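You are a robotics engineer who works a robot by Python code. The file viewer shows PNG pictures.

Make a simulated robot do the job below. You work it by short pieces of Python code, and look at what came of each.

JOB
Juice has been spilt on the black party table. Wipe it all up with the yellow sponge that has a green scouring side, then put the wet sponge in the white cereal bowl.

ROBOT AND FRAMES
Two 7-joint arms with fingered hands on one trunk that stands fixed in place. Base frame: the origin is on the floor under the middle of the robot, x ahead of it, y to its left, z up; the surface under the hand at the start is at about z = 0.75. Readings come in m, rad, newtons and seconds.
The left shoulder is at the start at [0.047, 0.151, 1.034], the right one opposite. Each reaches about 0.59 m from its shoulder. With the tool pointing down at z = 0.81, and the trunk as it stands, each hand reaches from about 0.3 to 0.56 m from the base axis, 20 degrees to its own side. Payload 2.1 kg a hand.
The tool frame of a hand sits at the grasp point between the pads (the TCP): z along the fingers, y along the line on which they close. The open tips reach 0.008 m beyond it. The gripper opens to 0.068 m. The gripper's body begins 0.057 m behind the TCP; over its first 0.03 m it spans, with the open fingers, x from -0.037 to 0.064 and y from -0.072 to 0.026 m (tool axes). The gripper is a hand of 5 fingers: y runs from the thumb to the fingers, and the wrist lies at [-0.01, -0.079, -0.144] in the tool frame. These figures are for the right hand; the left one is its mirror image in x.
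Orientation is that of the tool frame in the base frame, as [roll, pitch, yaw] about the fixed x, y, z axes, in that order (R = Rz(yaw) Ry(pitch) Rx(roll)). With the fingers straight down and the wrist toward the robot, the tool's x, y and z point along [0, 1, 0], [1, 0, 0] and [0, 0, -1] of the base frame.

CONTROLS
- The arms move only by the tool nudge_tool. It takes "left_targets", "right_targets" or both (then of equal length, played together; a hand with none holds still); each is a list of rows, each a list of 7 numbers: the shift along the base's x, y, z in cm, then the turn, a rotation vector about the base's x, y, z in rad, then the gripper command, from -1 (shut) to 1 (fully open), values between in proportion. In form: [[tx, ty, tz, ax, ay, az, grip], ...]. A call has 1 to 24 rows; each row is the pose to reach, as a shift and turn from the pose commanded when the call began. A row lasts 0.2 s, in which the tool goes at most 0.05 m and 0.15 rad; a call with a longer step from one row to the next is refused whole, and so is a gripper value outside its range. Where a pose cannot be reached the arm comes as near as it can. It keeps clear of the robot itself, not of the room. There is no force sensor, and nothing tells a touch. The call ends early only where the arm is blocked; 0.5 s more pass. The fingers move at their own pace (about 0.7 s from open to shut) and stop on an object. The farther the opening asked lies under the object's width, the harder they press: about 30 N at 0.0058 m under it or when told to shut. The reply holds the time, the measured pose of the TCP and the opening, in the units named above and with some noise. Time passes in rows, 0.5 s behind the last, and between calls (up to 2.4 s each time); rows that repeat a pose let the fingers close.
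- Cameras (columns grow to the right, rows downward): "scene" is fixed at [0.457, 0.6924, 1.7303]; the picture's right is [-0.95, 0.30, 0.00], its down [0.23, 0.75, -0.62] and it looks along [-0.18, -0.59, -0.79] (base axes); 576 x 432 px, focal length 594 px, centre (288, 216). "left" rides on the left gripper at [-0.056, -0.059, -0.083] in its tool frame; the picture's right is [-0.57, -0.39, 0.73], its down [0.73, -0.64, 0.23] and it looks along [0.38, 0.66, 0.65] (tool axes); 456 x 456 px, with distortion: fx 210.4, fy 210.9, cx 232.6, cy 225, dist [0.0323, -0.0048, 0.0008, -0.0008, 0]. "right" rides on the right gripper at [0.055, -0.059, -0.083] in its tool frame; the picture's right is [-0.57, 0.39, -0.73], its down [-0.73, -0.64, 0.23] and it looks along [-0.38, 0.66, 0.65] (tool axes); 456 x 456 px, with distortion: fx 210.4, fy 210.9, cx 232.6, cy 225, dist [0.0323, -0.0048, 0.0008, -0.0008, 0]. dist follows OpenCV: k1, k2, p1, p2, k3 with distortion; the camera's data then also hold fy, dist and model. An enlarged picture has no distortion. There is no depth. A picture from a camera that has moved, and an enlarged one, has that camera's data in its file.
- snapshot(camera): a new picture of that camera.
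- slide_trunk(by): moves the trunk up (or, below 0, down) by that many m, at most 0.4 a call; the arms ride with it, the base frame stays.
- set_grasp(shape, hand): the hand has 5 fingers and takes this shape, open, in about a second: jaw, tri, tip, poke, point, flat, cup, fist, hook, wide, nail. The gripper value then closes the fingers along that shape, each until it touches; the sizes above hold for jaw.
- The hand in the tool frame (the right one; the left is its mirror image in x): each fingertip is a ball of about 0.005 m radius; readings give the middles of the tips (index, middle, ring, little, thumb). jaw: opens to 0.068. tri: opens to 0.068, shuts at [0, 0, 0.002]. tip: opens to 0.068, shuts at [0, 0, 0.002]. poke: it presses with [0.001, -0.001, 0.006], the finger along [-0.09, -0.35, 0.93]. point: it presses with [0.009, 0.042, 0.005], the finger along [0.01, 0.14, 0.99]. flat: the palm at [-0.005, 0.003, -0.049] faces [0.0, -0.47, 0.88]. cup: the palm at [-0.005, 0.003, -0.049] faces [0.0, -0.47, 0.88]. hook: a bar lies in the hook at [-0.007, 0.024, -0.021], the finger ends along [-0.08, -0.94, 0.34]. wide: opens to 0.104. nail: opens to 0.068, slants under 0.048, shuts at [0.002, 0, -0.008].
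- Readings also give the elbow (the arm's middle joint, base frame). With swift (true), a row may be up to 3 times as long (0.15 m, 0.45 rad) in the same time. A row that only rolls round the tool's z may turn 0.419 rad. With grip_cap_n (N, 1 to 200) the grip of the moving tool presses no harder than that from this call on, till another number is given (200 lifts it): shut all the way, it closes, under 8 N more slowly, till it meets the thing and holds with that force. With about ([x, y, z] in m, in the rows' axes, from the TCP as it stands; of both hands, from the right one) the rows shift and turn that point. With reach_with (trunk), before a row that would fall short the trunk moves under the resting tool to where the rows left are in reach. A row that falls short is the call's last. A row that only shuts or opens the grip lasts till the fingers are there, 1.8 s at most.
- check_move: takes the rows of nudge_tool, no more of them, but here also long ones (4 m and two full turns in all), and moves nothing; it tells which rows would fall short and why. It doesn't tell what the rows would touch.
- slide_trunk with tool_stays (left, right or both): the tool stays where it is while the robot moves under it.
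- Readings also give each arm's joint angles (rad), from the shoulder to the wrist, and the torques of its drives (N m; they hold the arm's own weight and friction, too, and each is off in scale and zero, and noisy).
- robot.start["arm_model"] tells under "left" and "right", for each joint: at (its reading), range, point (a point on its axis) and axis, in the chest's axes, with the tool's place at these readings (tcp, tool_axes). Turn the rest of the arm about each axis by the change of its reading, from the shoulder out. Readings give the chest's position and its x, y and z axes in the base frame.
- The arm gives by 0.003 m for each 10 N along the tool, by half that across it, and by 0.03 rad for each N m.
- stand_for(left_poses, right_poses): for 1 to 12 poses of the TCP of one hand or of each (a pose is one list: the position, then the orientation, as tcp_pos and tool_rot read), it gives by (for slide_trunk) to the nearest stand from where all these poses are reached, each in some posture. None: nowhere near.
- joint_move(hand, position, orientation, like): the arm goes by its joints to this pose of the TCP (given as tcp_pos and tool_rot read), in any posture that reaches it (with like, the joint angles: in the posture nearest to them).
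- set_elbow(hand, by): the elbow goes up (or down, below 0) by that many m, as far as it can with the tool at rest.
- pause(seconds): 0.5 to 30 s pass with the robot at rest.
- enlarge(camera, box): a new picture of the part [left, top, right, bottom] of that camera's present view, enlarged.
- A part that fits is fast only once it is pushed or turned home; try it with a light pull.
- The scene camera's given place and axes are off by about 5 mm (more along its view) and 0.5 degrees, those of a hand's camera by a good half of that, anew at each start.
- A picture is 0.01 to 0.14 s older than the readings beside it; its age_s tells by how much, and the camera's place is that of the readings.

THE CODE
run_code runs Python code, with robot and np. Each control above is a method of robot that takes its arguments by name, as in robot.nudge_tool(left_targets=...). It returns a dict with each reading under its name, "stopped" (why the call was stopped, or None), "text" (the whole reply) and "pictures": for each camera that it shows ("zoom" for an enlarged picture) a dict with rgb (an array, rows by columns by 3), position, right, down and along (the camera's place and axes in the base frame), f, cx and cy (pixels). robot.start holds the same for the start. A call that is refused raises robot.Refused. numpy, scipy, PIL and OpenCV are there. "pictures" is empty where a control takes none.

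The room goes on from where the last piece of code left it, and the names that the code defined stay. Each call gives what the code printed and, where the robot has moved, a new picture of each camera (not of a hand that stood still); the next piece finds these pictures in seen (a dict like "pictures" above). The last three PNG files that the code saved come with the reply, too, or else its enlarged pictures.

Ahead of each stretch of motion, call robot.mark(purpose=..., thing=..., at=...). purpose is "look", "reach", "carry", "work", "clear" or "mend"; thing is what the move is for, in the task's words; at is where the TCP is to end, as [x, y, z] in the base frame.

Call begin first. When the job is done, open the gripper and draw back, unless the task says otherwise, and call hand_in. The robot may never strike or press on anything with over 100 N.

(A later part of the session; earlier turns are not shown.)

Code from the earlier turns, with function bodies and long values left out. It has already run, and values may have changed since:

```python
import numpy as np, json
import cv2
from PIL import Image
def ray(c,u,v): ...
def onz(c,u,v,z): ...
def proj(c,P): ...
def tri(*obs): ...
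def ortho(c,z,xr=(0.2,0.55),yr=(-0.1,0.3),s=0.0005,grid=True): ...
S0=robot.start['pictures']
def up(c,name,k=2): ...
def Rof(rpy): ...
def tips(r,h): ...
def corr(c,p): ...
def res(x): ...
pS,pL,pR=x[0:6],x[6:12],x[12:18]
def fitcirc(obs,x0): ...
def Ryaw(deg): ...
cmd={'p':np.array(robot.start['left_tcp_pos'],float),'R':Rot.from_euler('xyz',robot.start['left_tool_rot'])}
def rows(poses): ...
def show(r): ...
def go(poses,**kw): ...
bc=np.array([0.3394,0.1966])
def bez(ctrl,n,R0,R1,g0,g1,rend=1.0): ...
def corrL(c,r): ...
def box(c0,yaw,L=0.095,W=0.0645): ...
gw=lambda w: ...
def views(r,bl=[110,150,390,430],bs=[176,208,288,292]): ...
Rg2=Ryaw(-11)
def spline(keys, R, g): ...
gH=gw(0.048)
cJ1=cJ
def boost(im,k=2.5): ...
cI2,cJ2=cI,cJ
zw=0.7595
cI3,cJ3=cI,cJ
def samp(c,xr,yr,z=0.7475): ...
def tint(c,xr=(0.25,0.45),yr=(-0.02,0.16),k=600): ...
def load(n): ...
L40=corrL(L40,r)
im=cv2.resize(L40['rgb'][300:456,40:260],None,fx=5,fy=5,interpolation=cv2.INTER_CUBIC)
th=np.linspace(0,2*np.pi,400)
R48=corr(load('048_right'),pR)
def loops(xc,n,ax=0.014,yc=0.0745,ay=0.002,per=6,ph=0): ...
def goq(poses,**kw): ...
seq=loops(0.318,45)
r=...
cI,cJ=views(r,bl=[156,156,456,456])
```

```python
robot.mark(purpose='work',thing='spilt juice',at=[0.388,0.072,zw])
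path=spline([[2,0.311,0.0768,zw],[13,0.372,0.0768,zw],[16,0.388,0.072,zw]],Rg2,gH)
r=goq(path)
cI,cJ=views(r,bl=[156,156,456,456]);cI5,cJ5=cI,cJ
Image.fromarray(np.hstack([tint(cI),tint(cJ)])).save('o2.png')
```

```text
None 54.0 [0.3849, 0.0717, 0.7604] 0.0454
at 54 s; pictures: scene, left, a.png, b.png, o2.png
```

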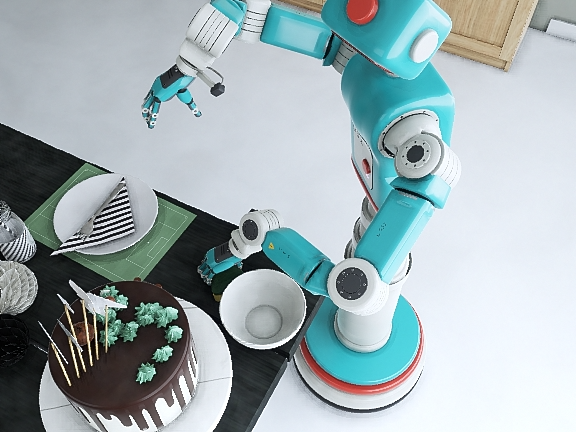

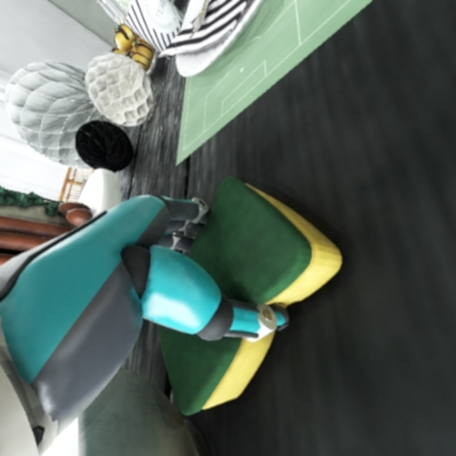

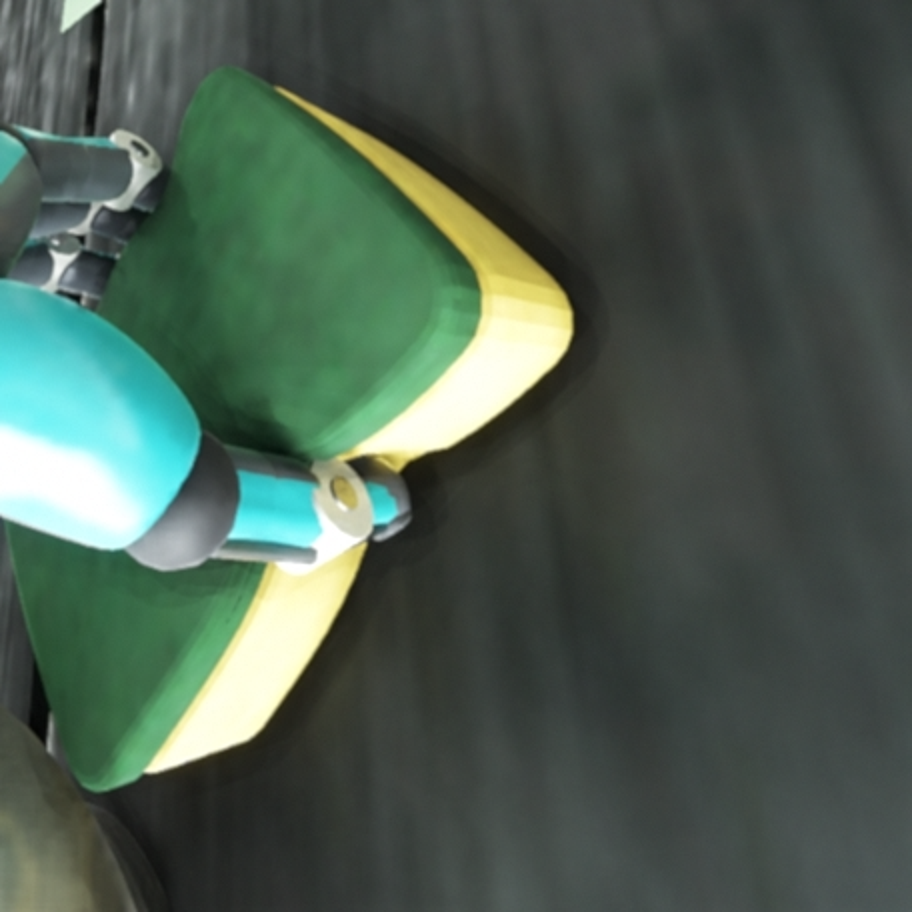

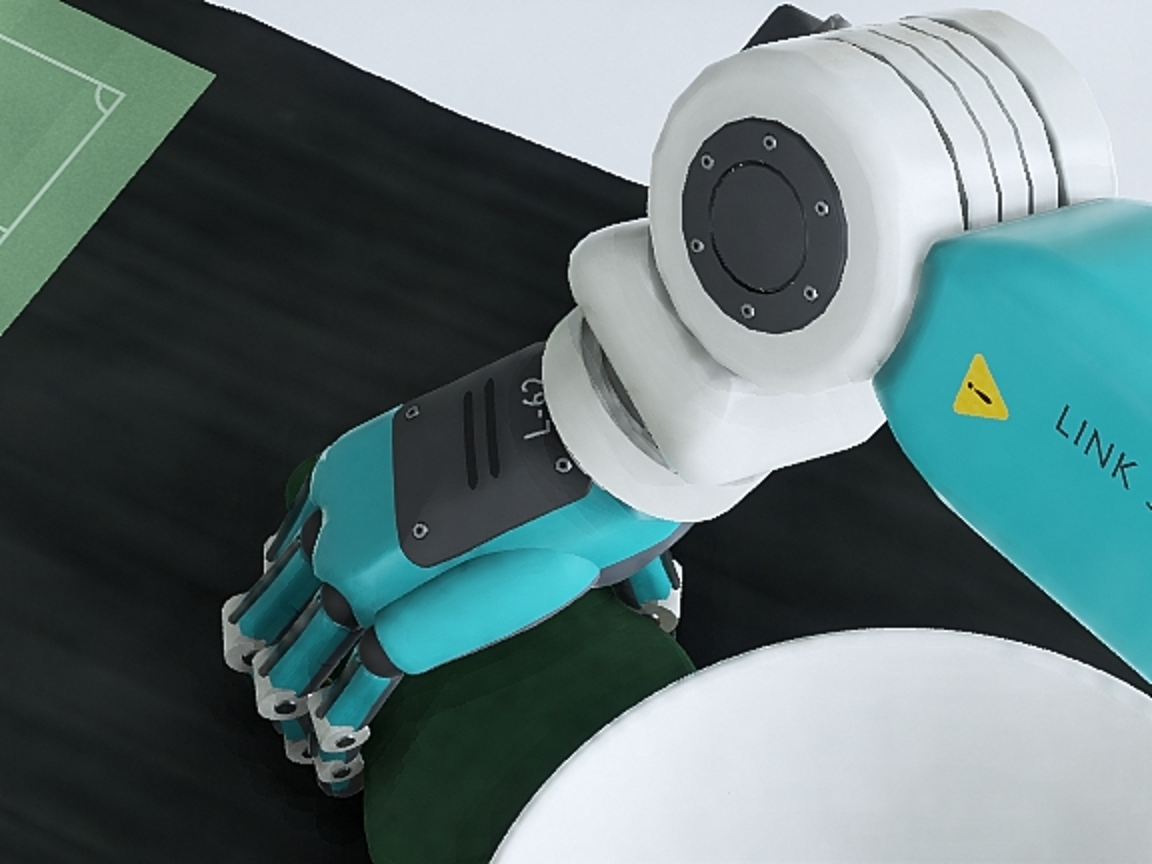

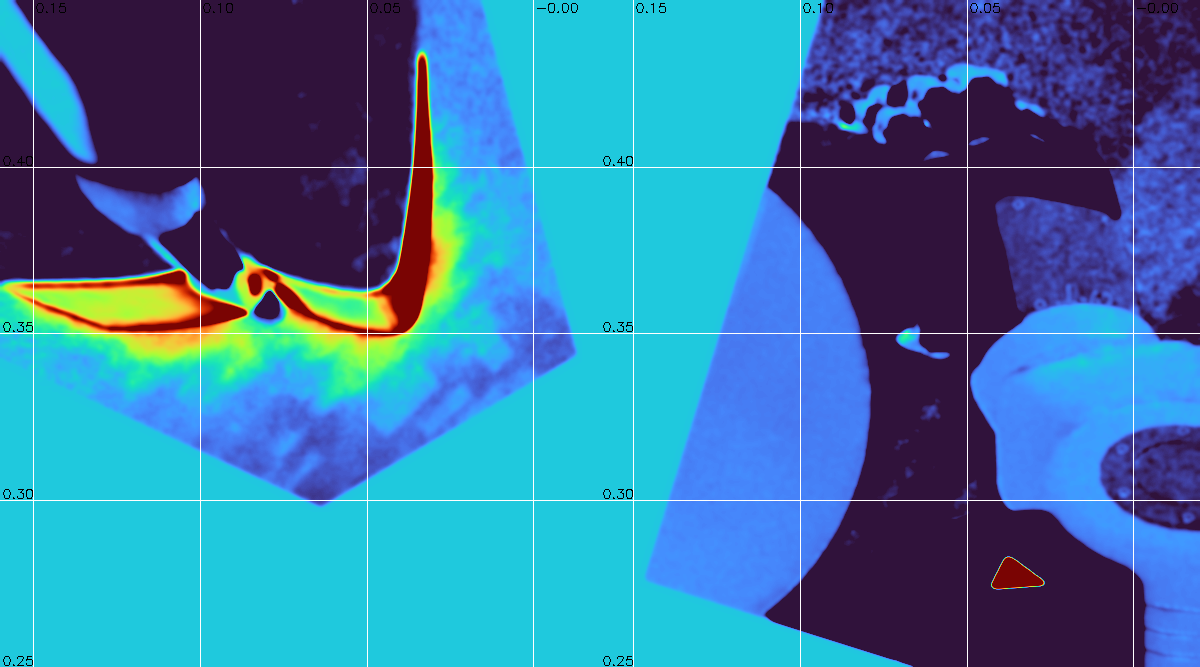

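```python
robot.mark(purpose='carry',thing='wet sponge',at=[0.378,0.055,0.855])
path=spline([[2,0.386,0.057,0.766],[4,0.383,0.049,0.795],[6,0.380,0.050,0.835],[8,0.378,0.055,0.855]],Rg2,gH)
r=go(path)
cI,cJ=views(r,bl=[156,200,412,456],bs=[176,208,320,316]);cI6,cJ6=cI,cJ
Image.fromarray(np.hstack([tint(corrL(robot.snapshot(camera='left')['pictures']['left'],r),yr=(-0.02,0.19)),tint(cJ)])).save('o2.png')
```

```text
stopped None
time_s 56.0
left_tcp_pos [0.3774, 0.053, 0.8535]
left_tool_rot [3.141, 0.0, 1.378]
left_width 0.0457
left_fingertips [[-0.0036, 0.0281, 0.0015], [0.0071, 0.0272, 0.0026], [0.0186, 0.0238, 0.0004], [0.0287, 0.0238, -0.0085], [-0.0014, -0.0308, 0.0014]]
left_joint angles [1.23, 0.639, -1.194, 2.051, 0.7, -1.501, 1.061]
left_joint torques [4.85, 1.03, 2.9, 0.62, -0.16, 0.15, -0.04]
left_elbow [0.2252, 0.2621, 0.959]
chest position [0.0328, 0.0009, 1.0359]
at 56 s; pictures: scene, left, a.png, b.png, o2.png
```

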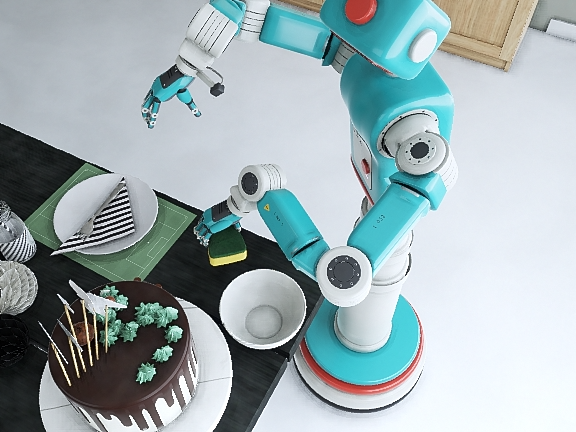

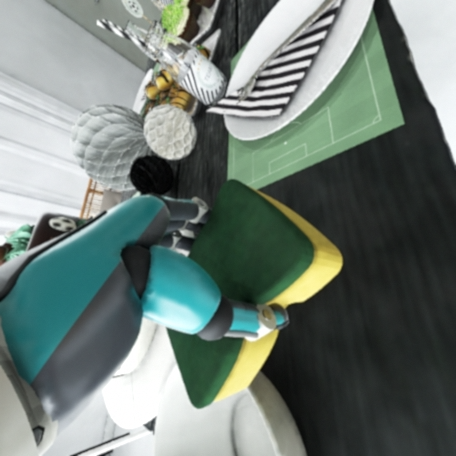

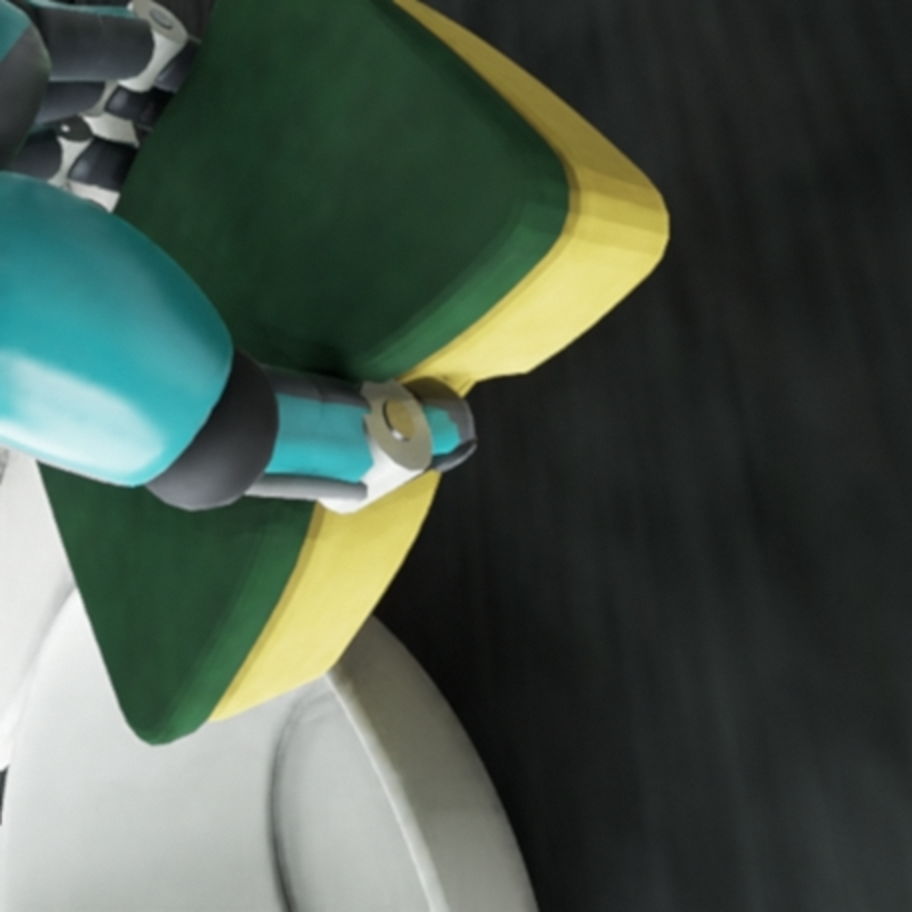

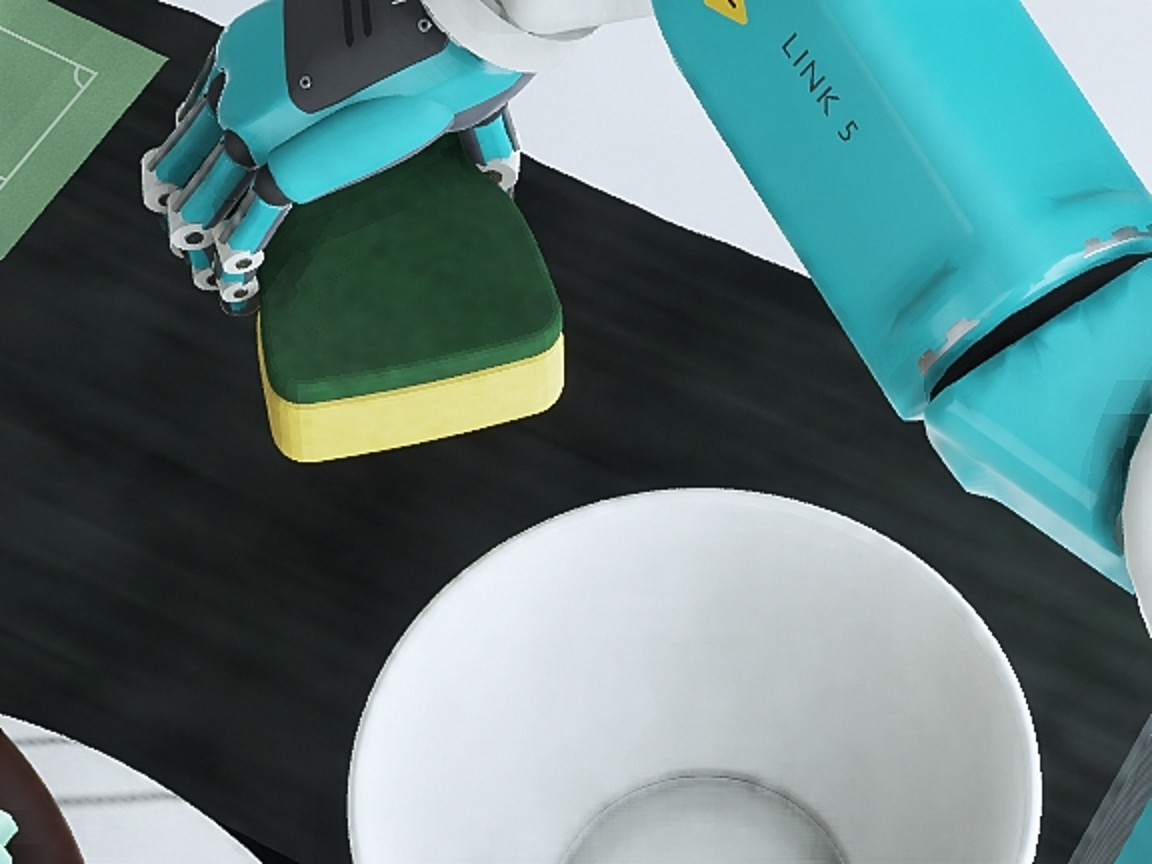

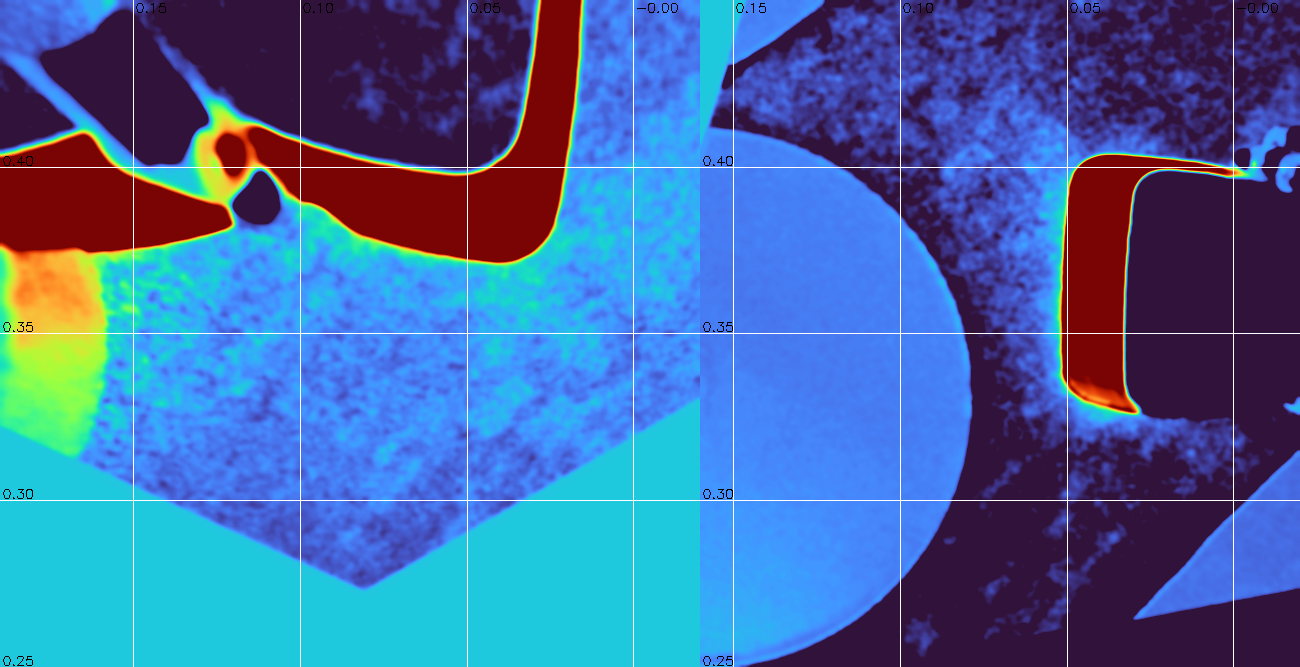

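```python
T=np.array([0.339,0.189,0.793])
robot.mark(purpose='carry',thing='wet sponge into the white cereal bowl',at=list(map(float,T)))
path=spline([[1,0.375,0.066,0.859],[3,0.360,0.120,0.864],[5,0.343,0.175,0.858],[6,0.3395,0.187,0.848],[8,0.339,0.189,0.817],[10,0.339,0.189,0.797],[11,*T]],Rg2,gH)
r=go(path)
cI,cJ=views(r,bl=[100,120,420,440],bs=[200,250,328,346])
```

```text
stopped None
time_s 58.8
left_tcp_pos [0.3378, 0.1899, 0.7931]
left_tool_rot [3.141, 0.0, 1.378]
left_width 0.0457
left_fingertips [[-0.0036, 0.0281, 0.0015], [0.0071, 0.0272, 0.0026], [0.0186, 0.0238, 0.0004], [0.0287, 0.0238, -0.0085], [-0.0014, -0.0308, 0.0014]]
left_joint angles [0.867, 1.26, -1.126, 2.18, 0.679, -0.956, 0.895]
left_joint torques [3.25, 2.73, 2.66, 0.68, -0.14, 0.08, 0.0]
left_elbow [0.1146, 0.353, 0.9784]
chest position [0.0336, 0.0014, 1.0375]
at 59 s; pictures: scene, left, a.png, b.png
```

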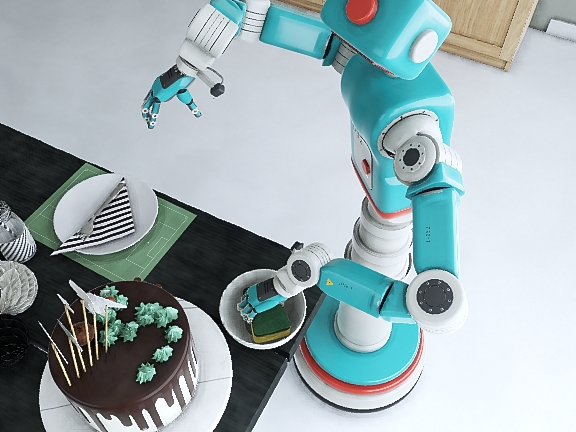

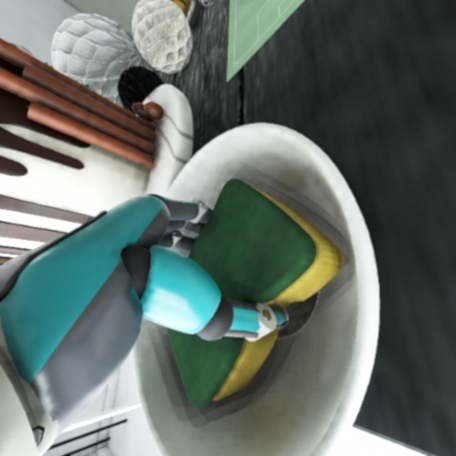

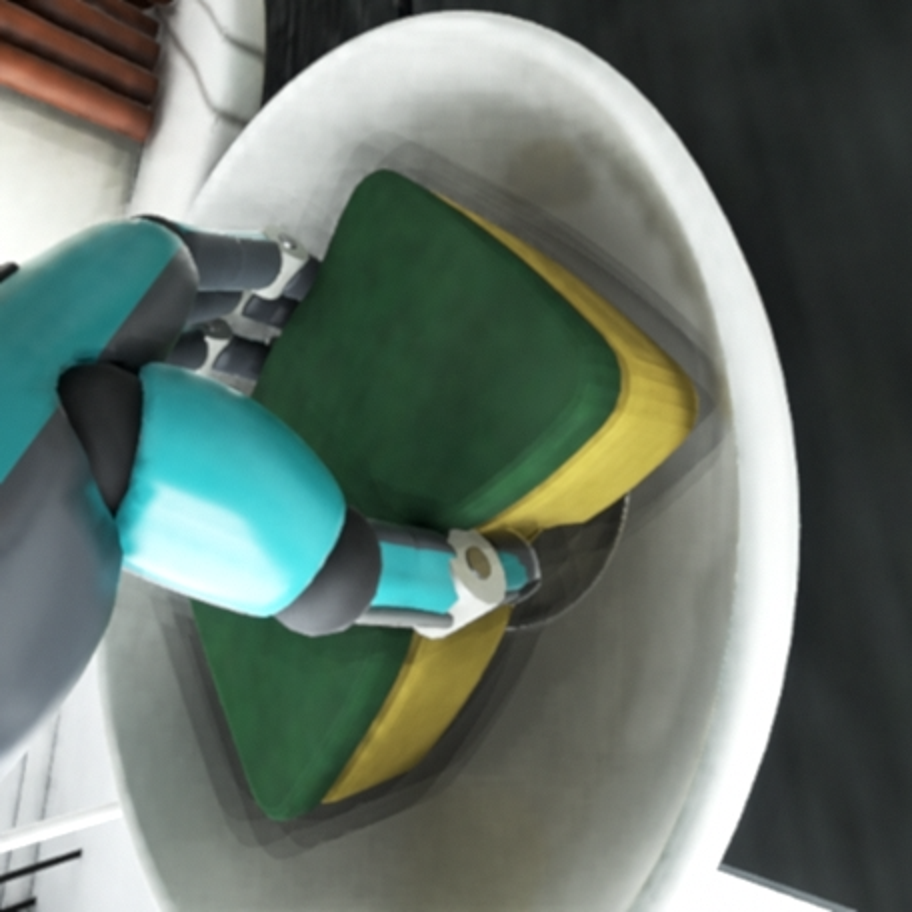

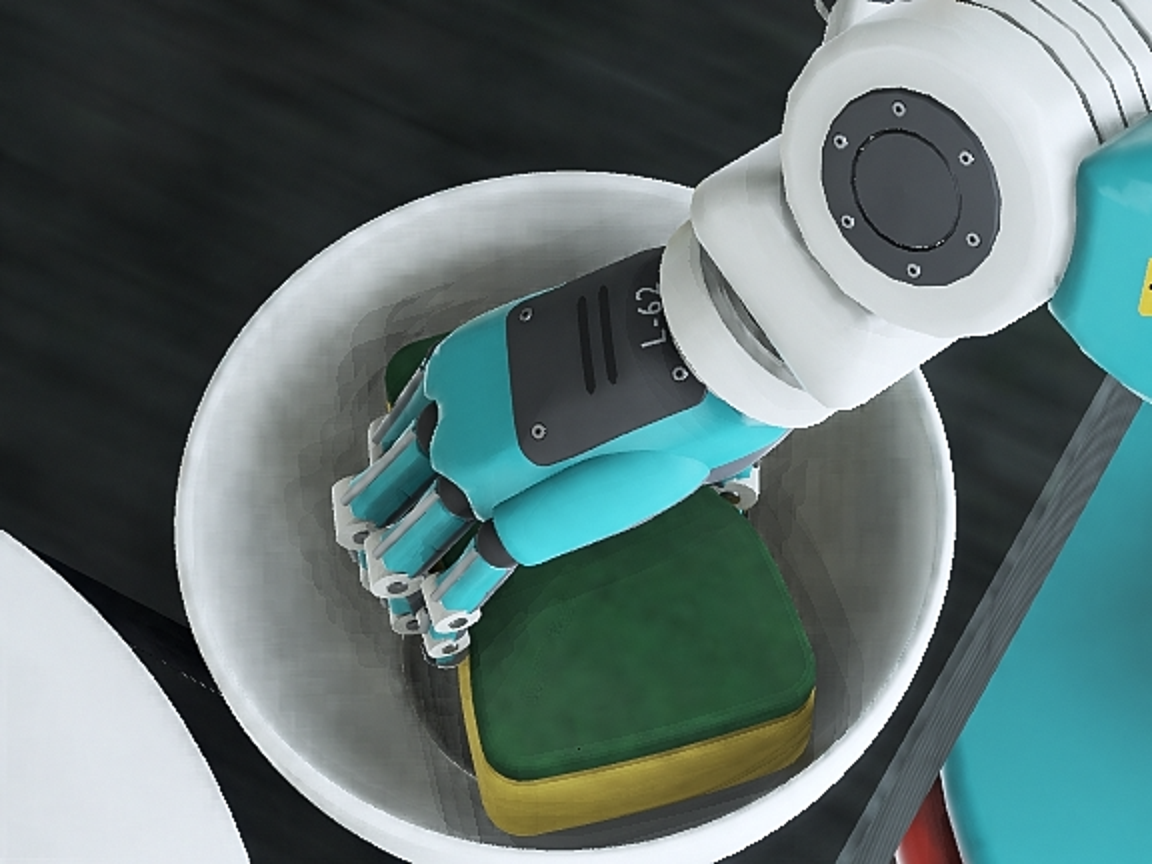

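```python
T2=np.array([0.3395,0.189,0.790]);gO=gw(0.076)
robot.mark(purpose='clear',thing='wet sponge in the white cereal bowl',at=[0.305,0.205,0.96])
path=[(T2,Rg2,gH),(T2,Rg2,gO)]
up_=[(0.3395,0.189,0.798),(0.3395,0.189,0.818),(0.338,0.190,0.848),(0.331,0.193,0.885),(0.320,0.198,0.920),(0.310,0.203,0.947),(0.305,0.205,0.96)]
path+=[(np.array(p),Rg2,gO if i<3 else min(1,gO+(i-2)*0.15)) for i,p in enumerate(up_)]
r=go(path)
cI,cJ=views(r,bl=[200,130,456,386],bs=[176,208,352,340])
```

```text
stopped None
time_s 61.4
left_tcp_pos [0.304, 0.2044, 0.959]
left_tool_rot [3.141, 0.0, 1.376]
left_width 0.103
left_fingertips [[-0.0044, 0.0565, -0.0104], [0.007, 0.056, -0.0084], [0.0181, 0.0563, -0.0123], [0.0307, 0.0513, -0.0255], [-0.0004, -0.0558, -0.0108]]
left_joint angles [1.288, 1.471, -0.761, 2.377, 1.415, -1.384, 0.712]
left_joint torques [1.99, 1.88, 2.33, -0.75, -0.17, 0.19, -0.01]
left_elbow [0.0877, 0.3648, 1.0382]
chest position [0.0333, 0.0015, 1.0375]
at 61 s; pictures: scene, left, a.png, b.png
```

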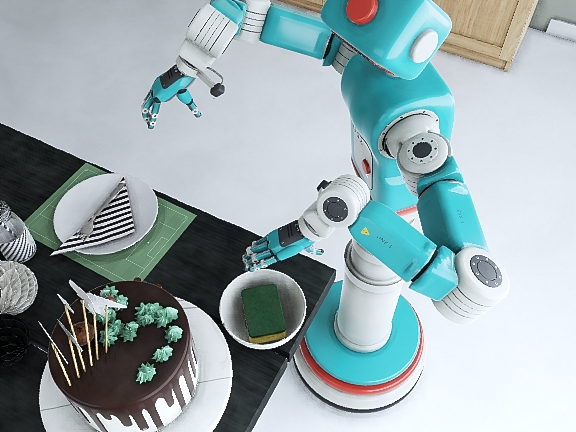

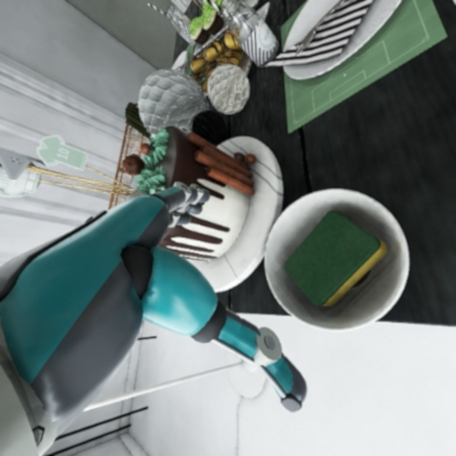

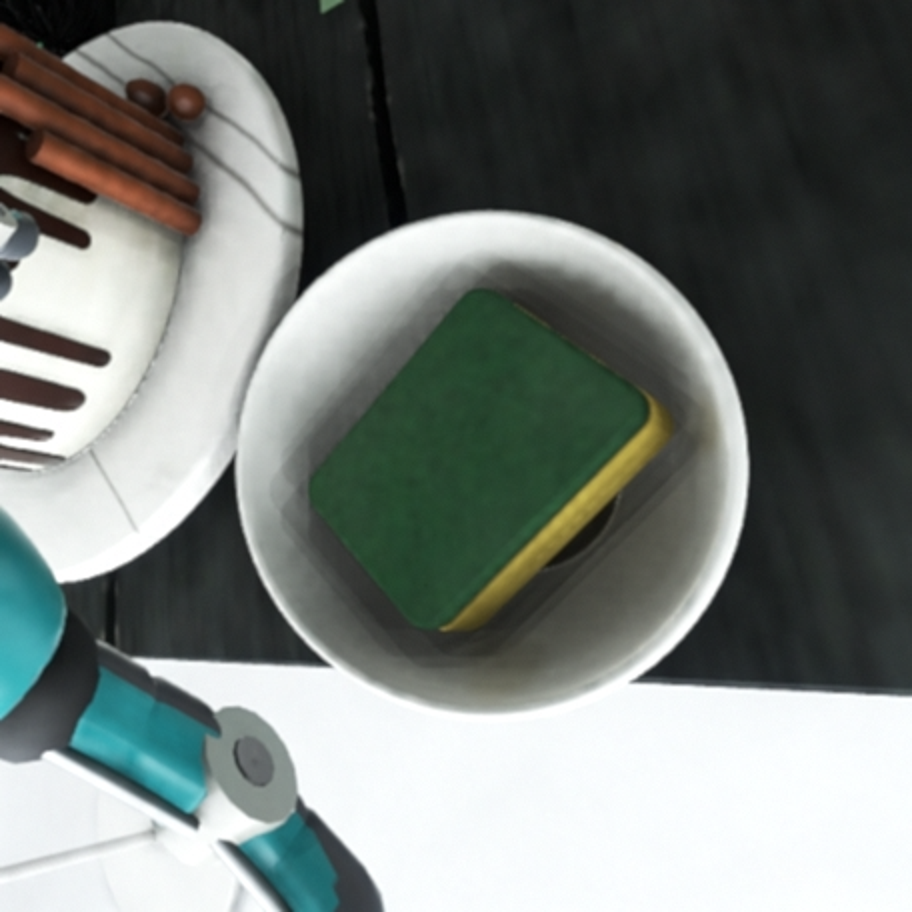

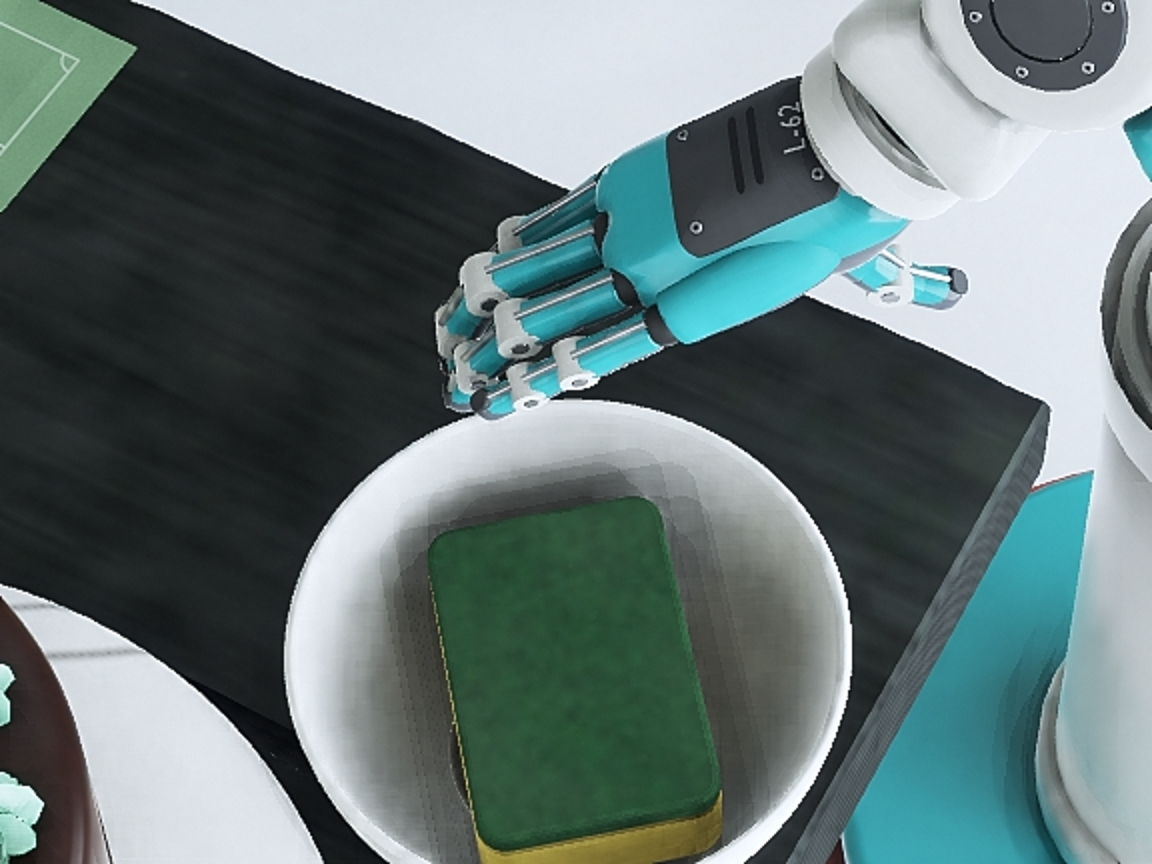

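```python
a=S0['scene']['rgb'].astype(int);b=robot.snapshot(camera='scene')['pictures']['scene']['rgb'].astype(int)
d=np.clip(np.abs(a-b).max(-1)*4,0,255).astype(np.uint8)
Image.fromarray(d).resize((1152,864)).save('a.png')
cL=corrL(robot.enlarge(camera='left',box=[300,100,456,330])['pictures']['zoom'],r)
Image.fromarray(boost(cv2.resize(cL['rgb'],None,fx=2,fy=2),2.5)).save('b.png')
cS=robot.enlarge(camera='scene',box=[0,100,340,355])['pictures']['zoom']
Image.fromarray(boost(cv2.resize(cS['rgb'],None,fx=2,fy=2),2.0)).save('c.png')
```

```text
at 61 s; pictures: a.png, b.png, c.png
```

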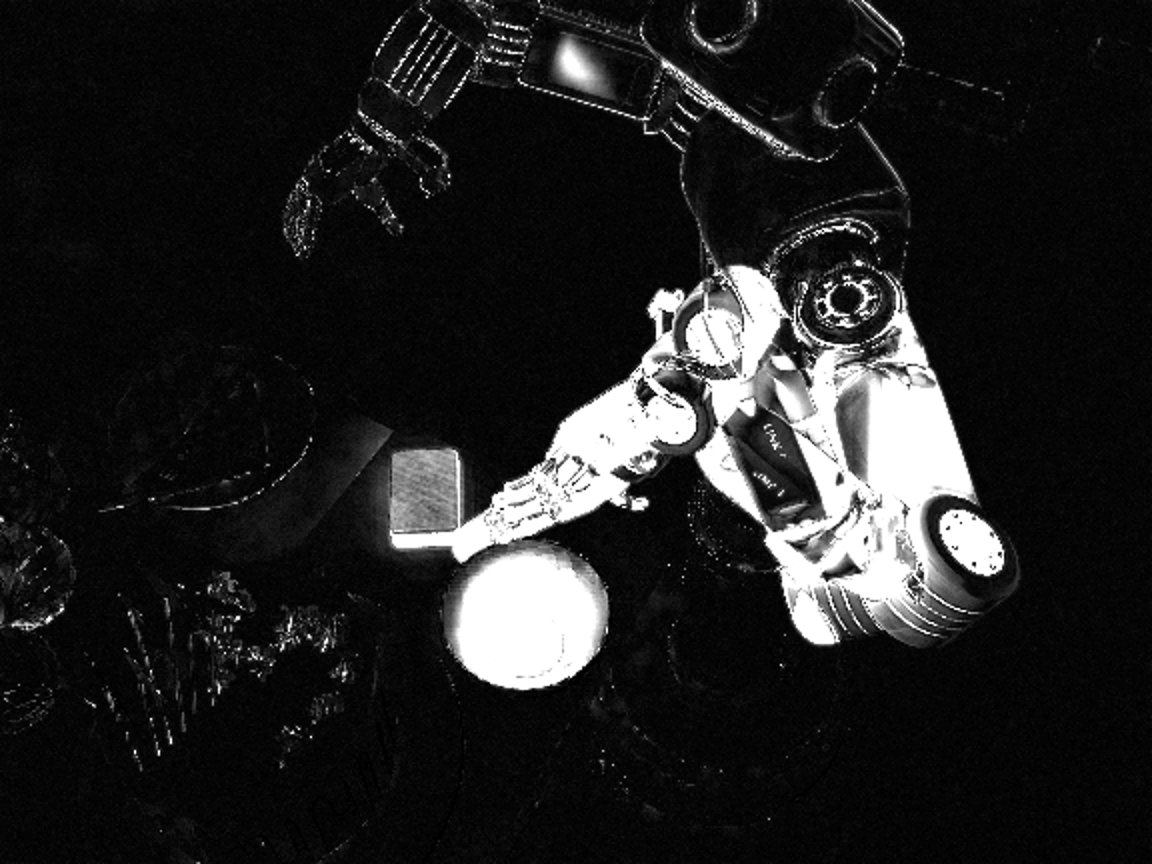

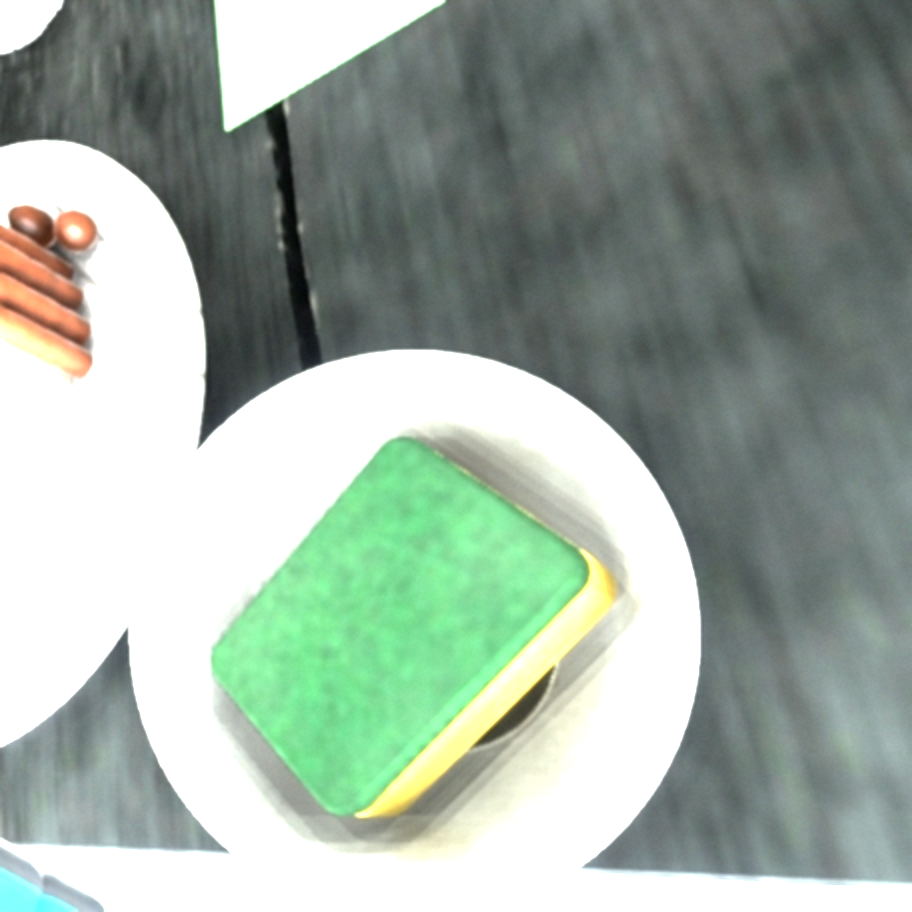

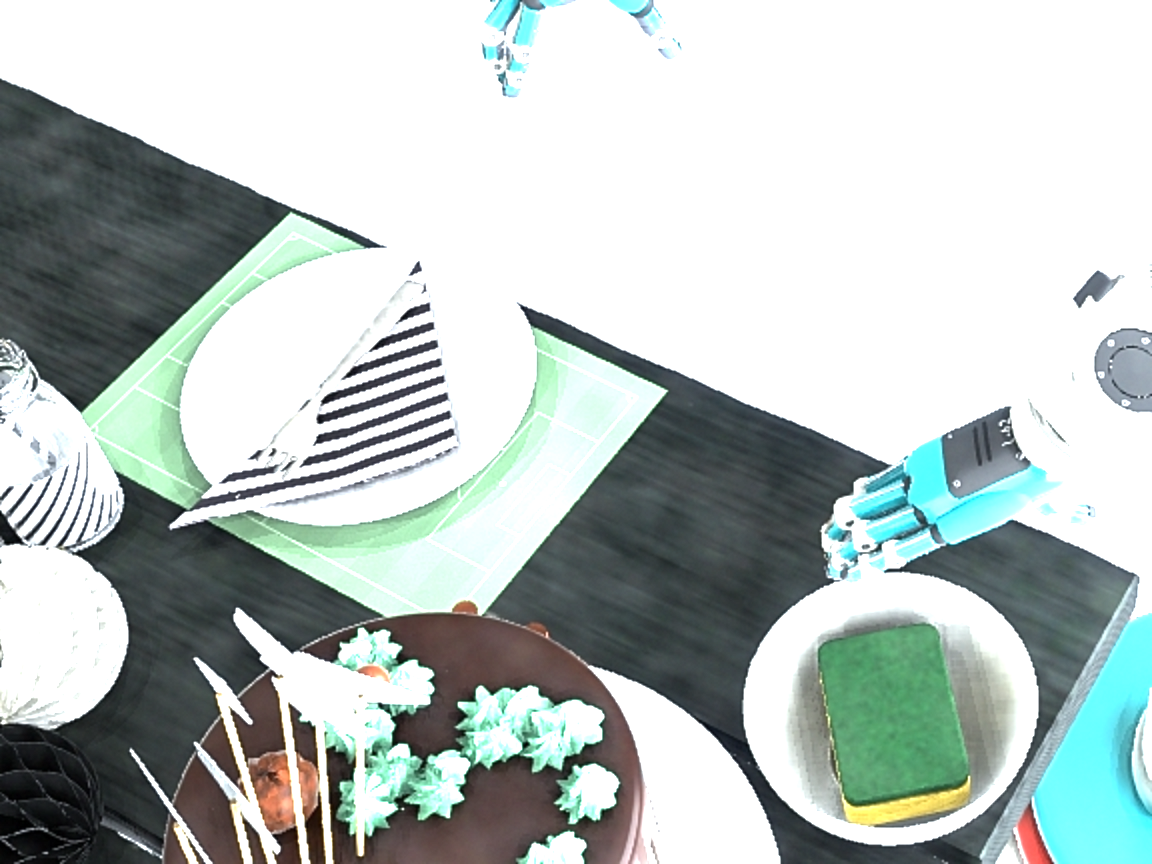

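Request:
hand_in()

```text
Handed in.
```

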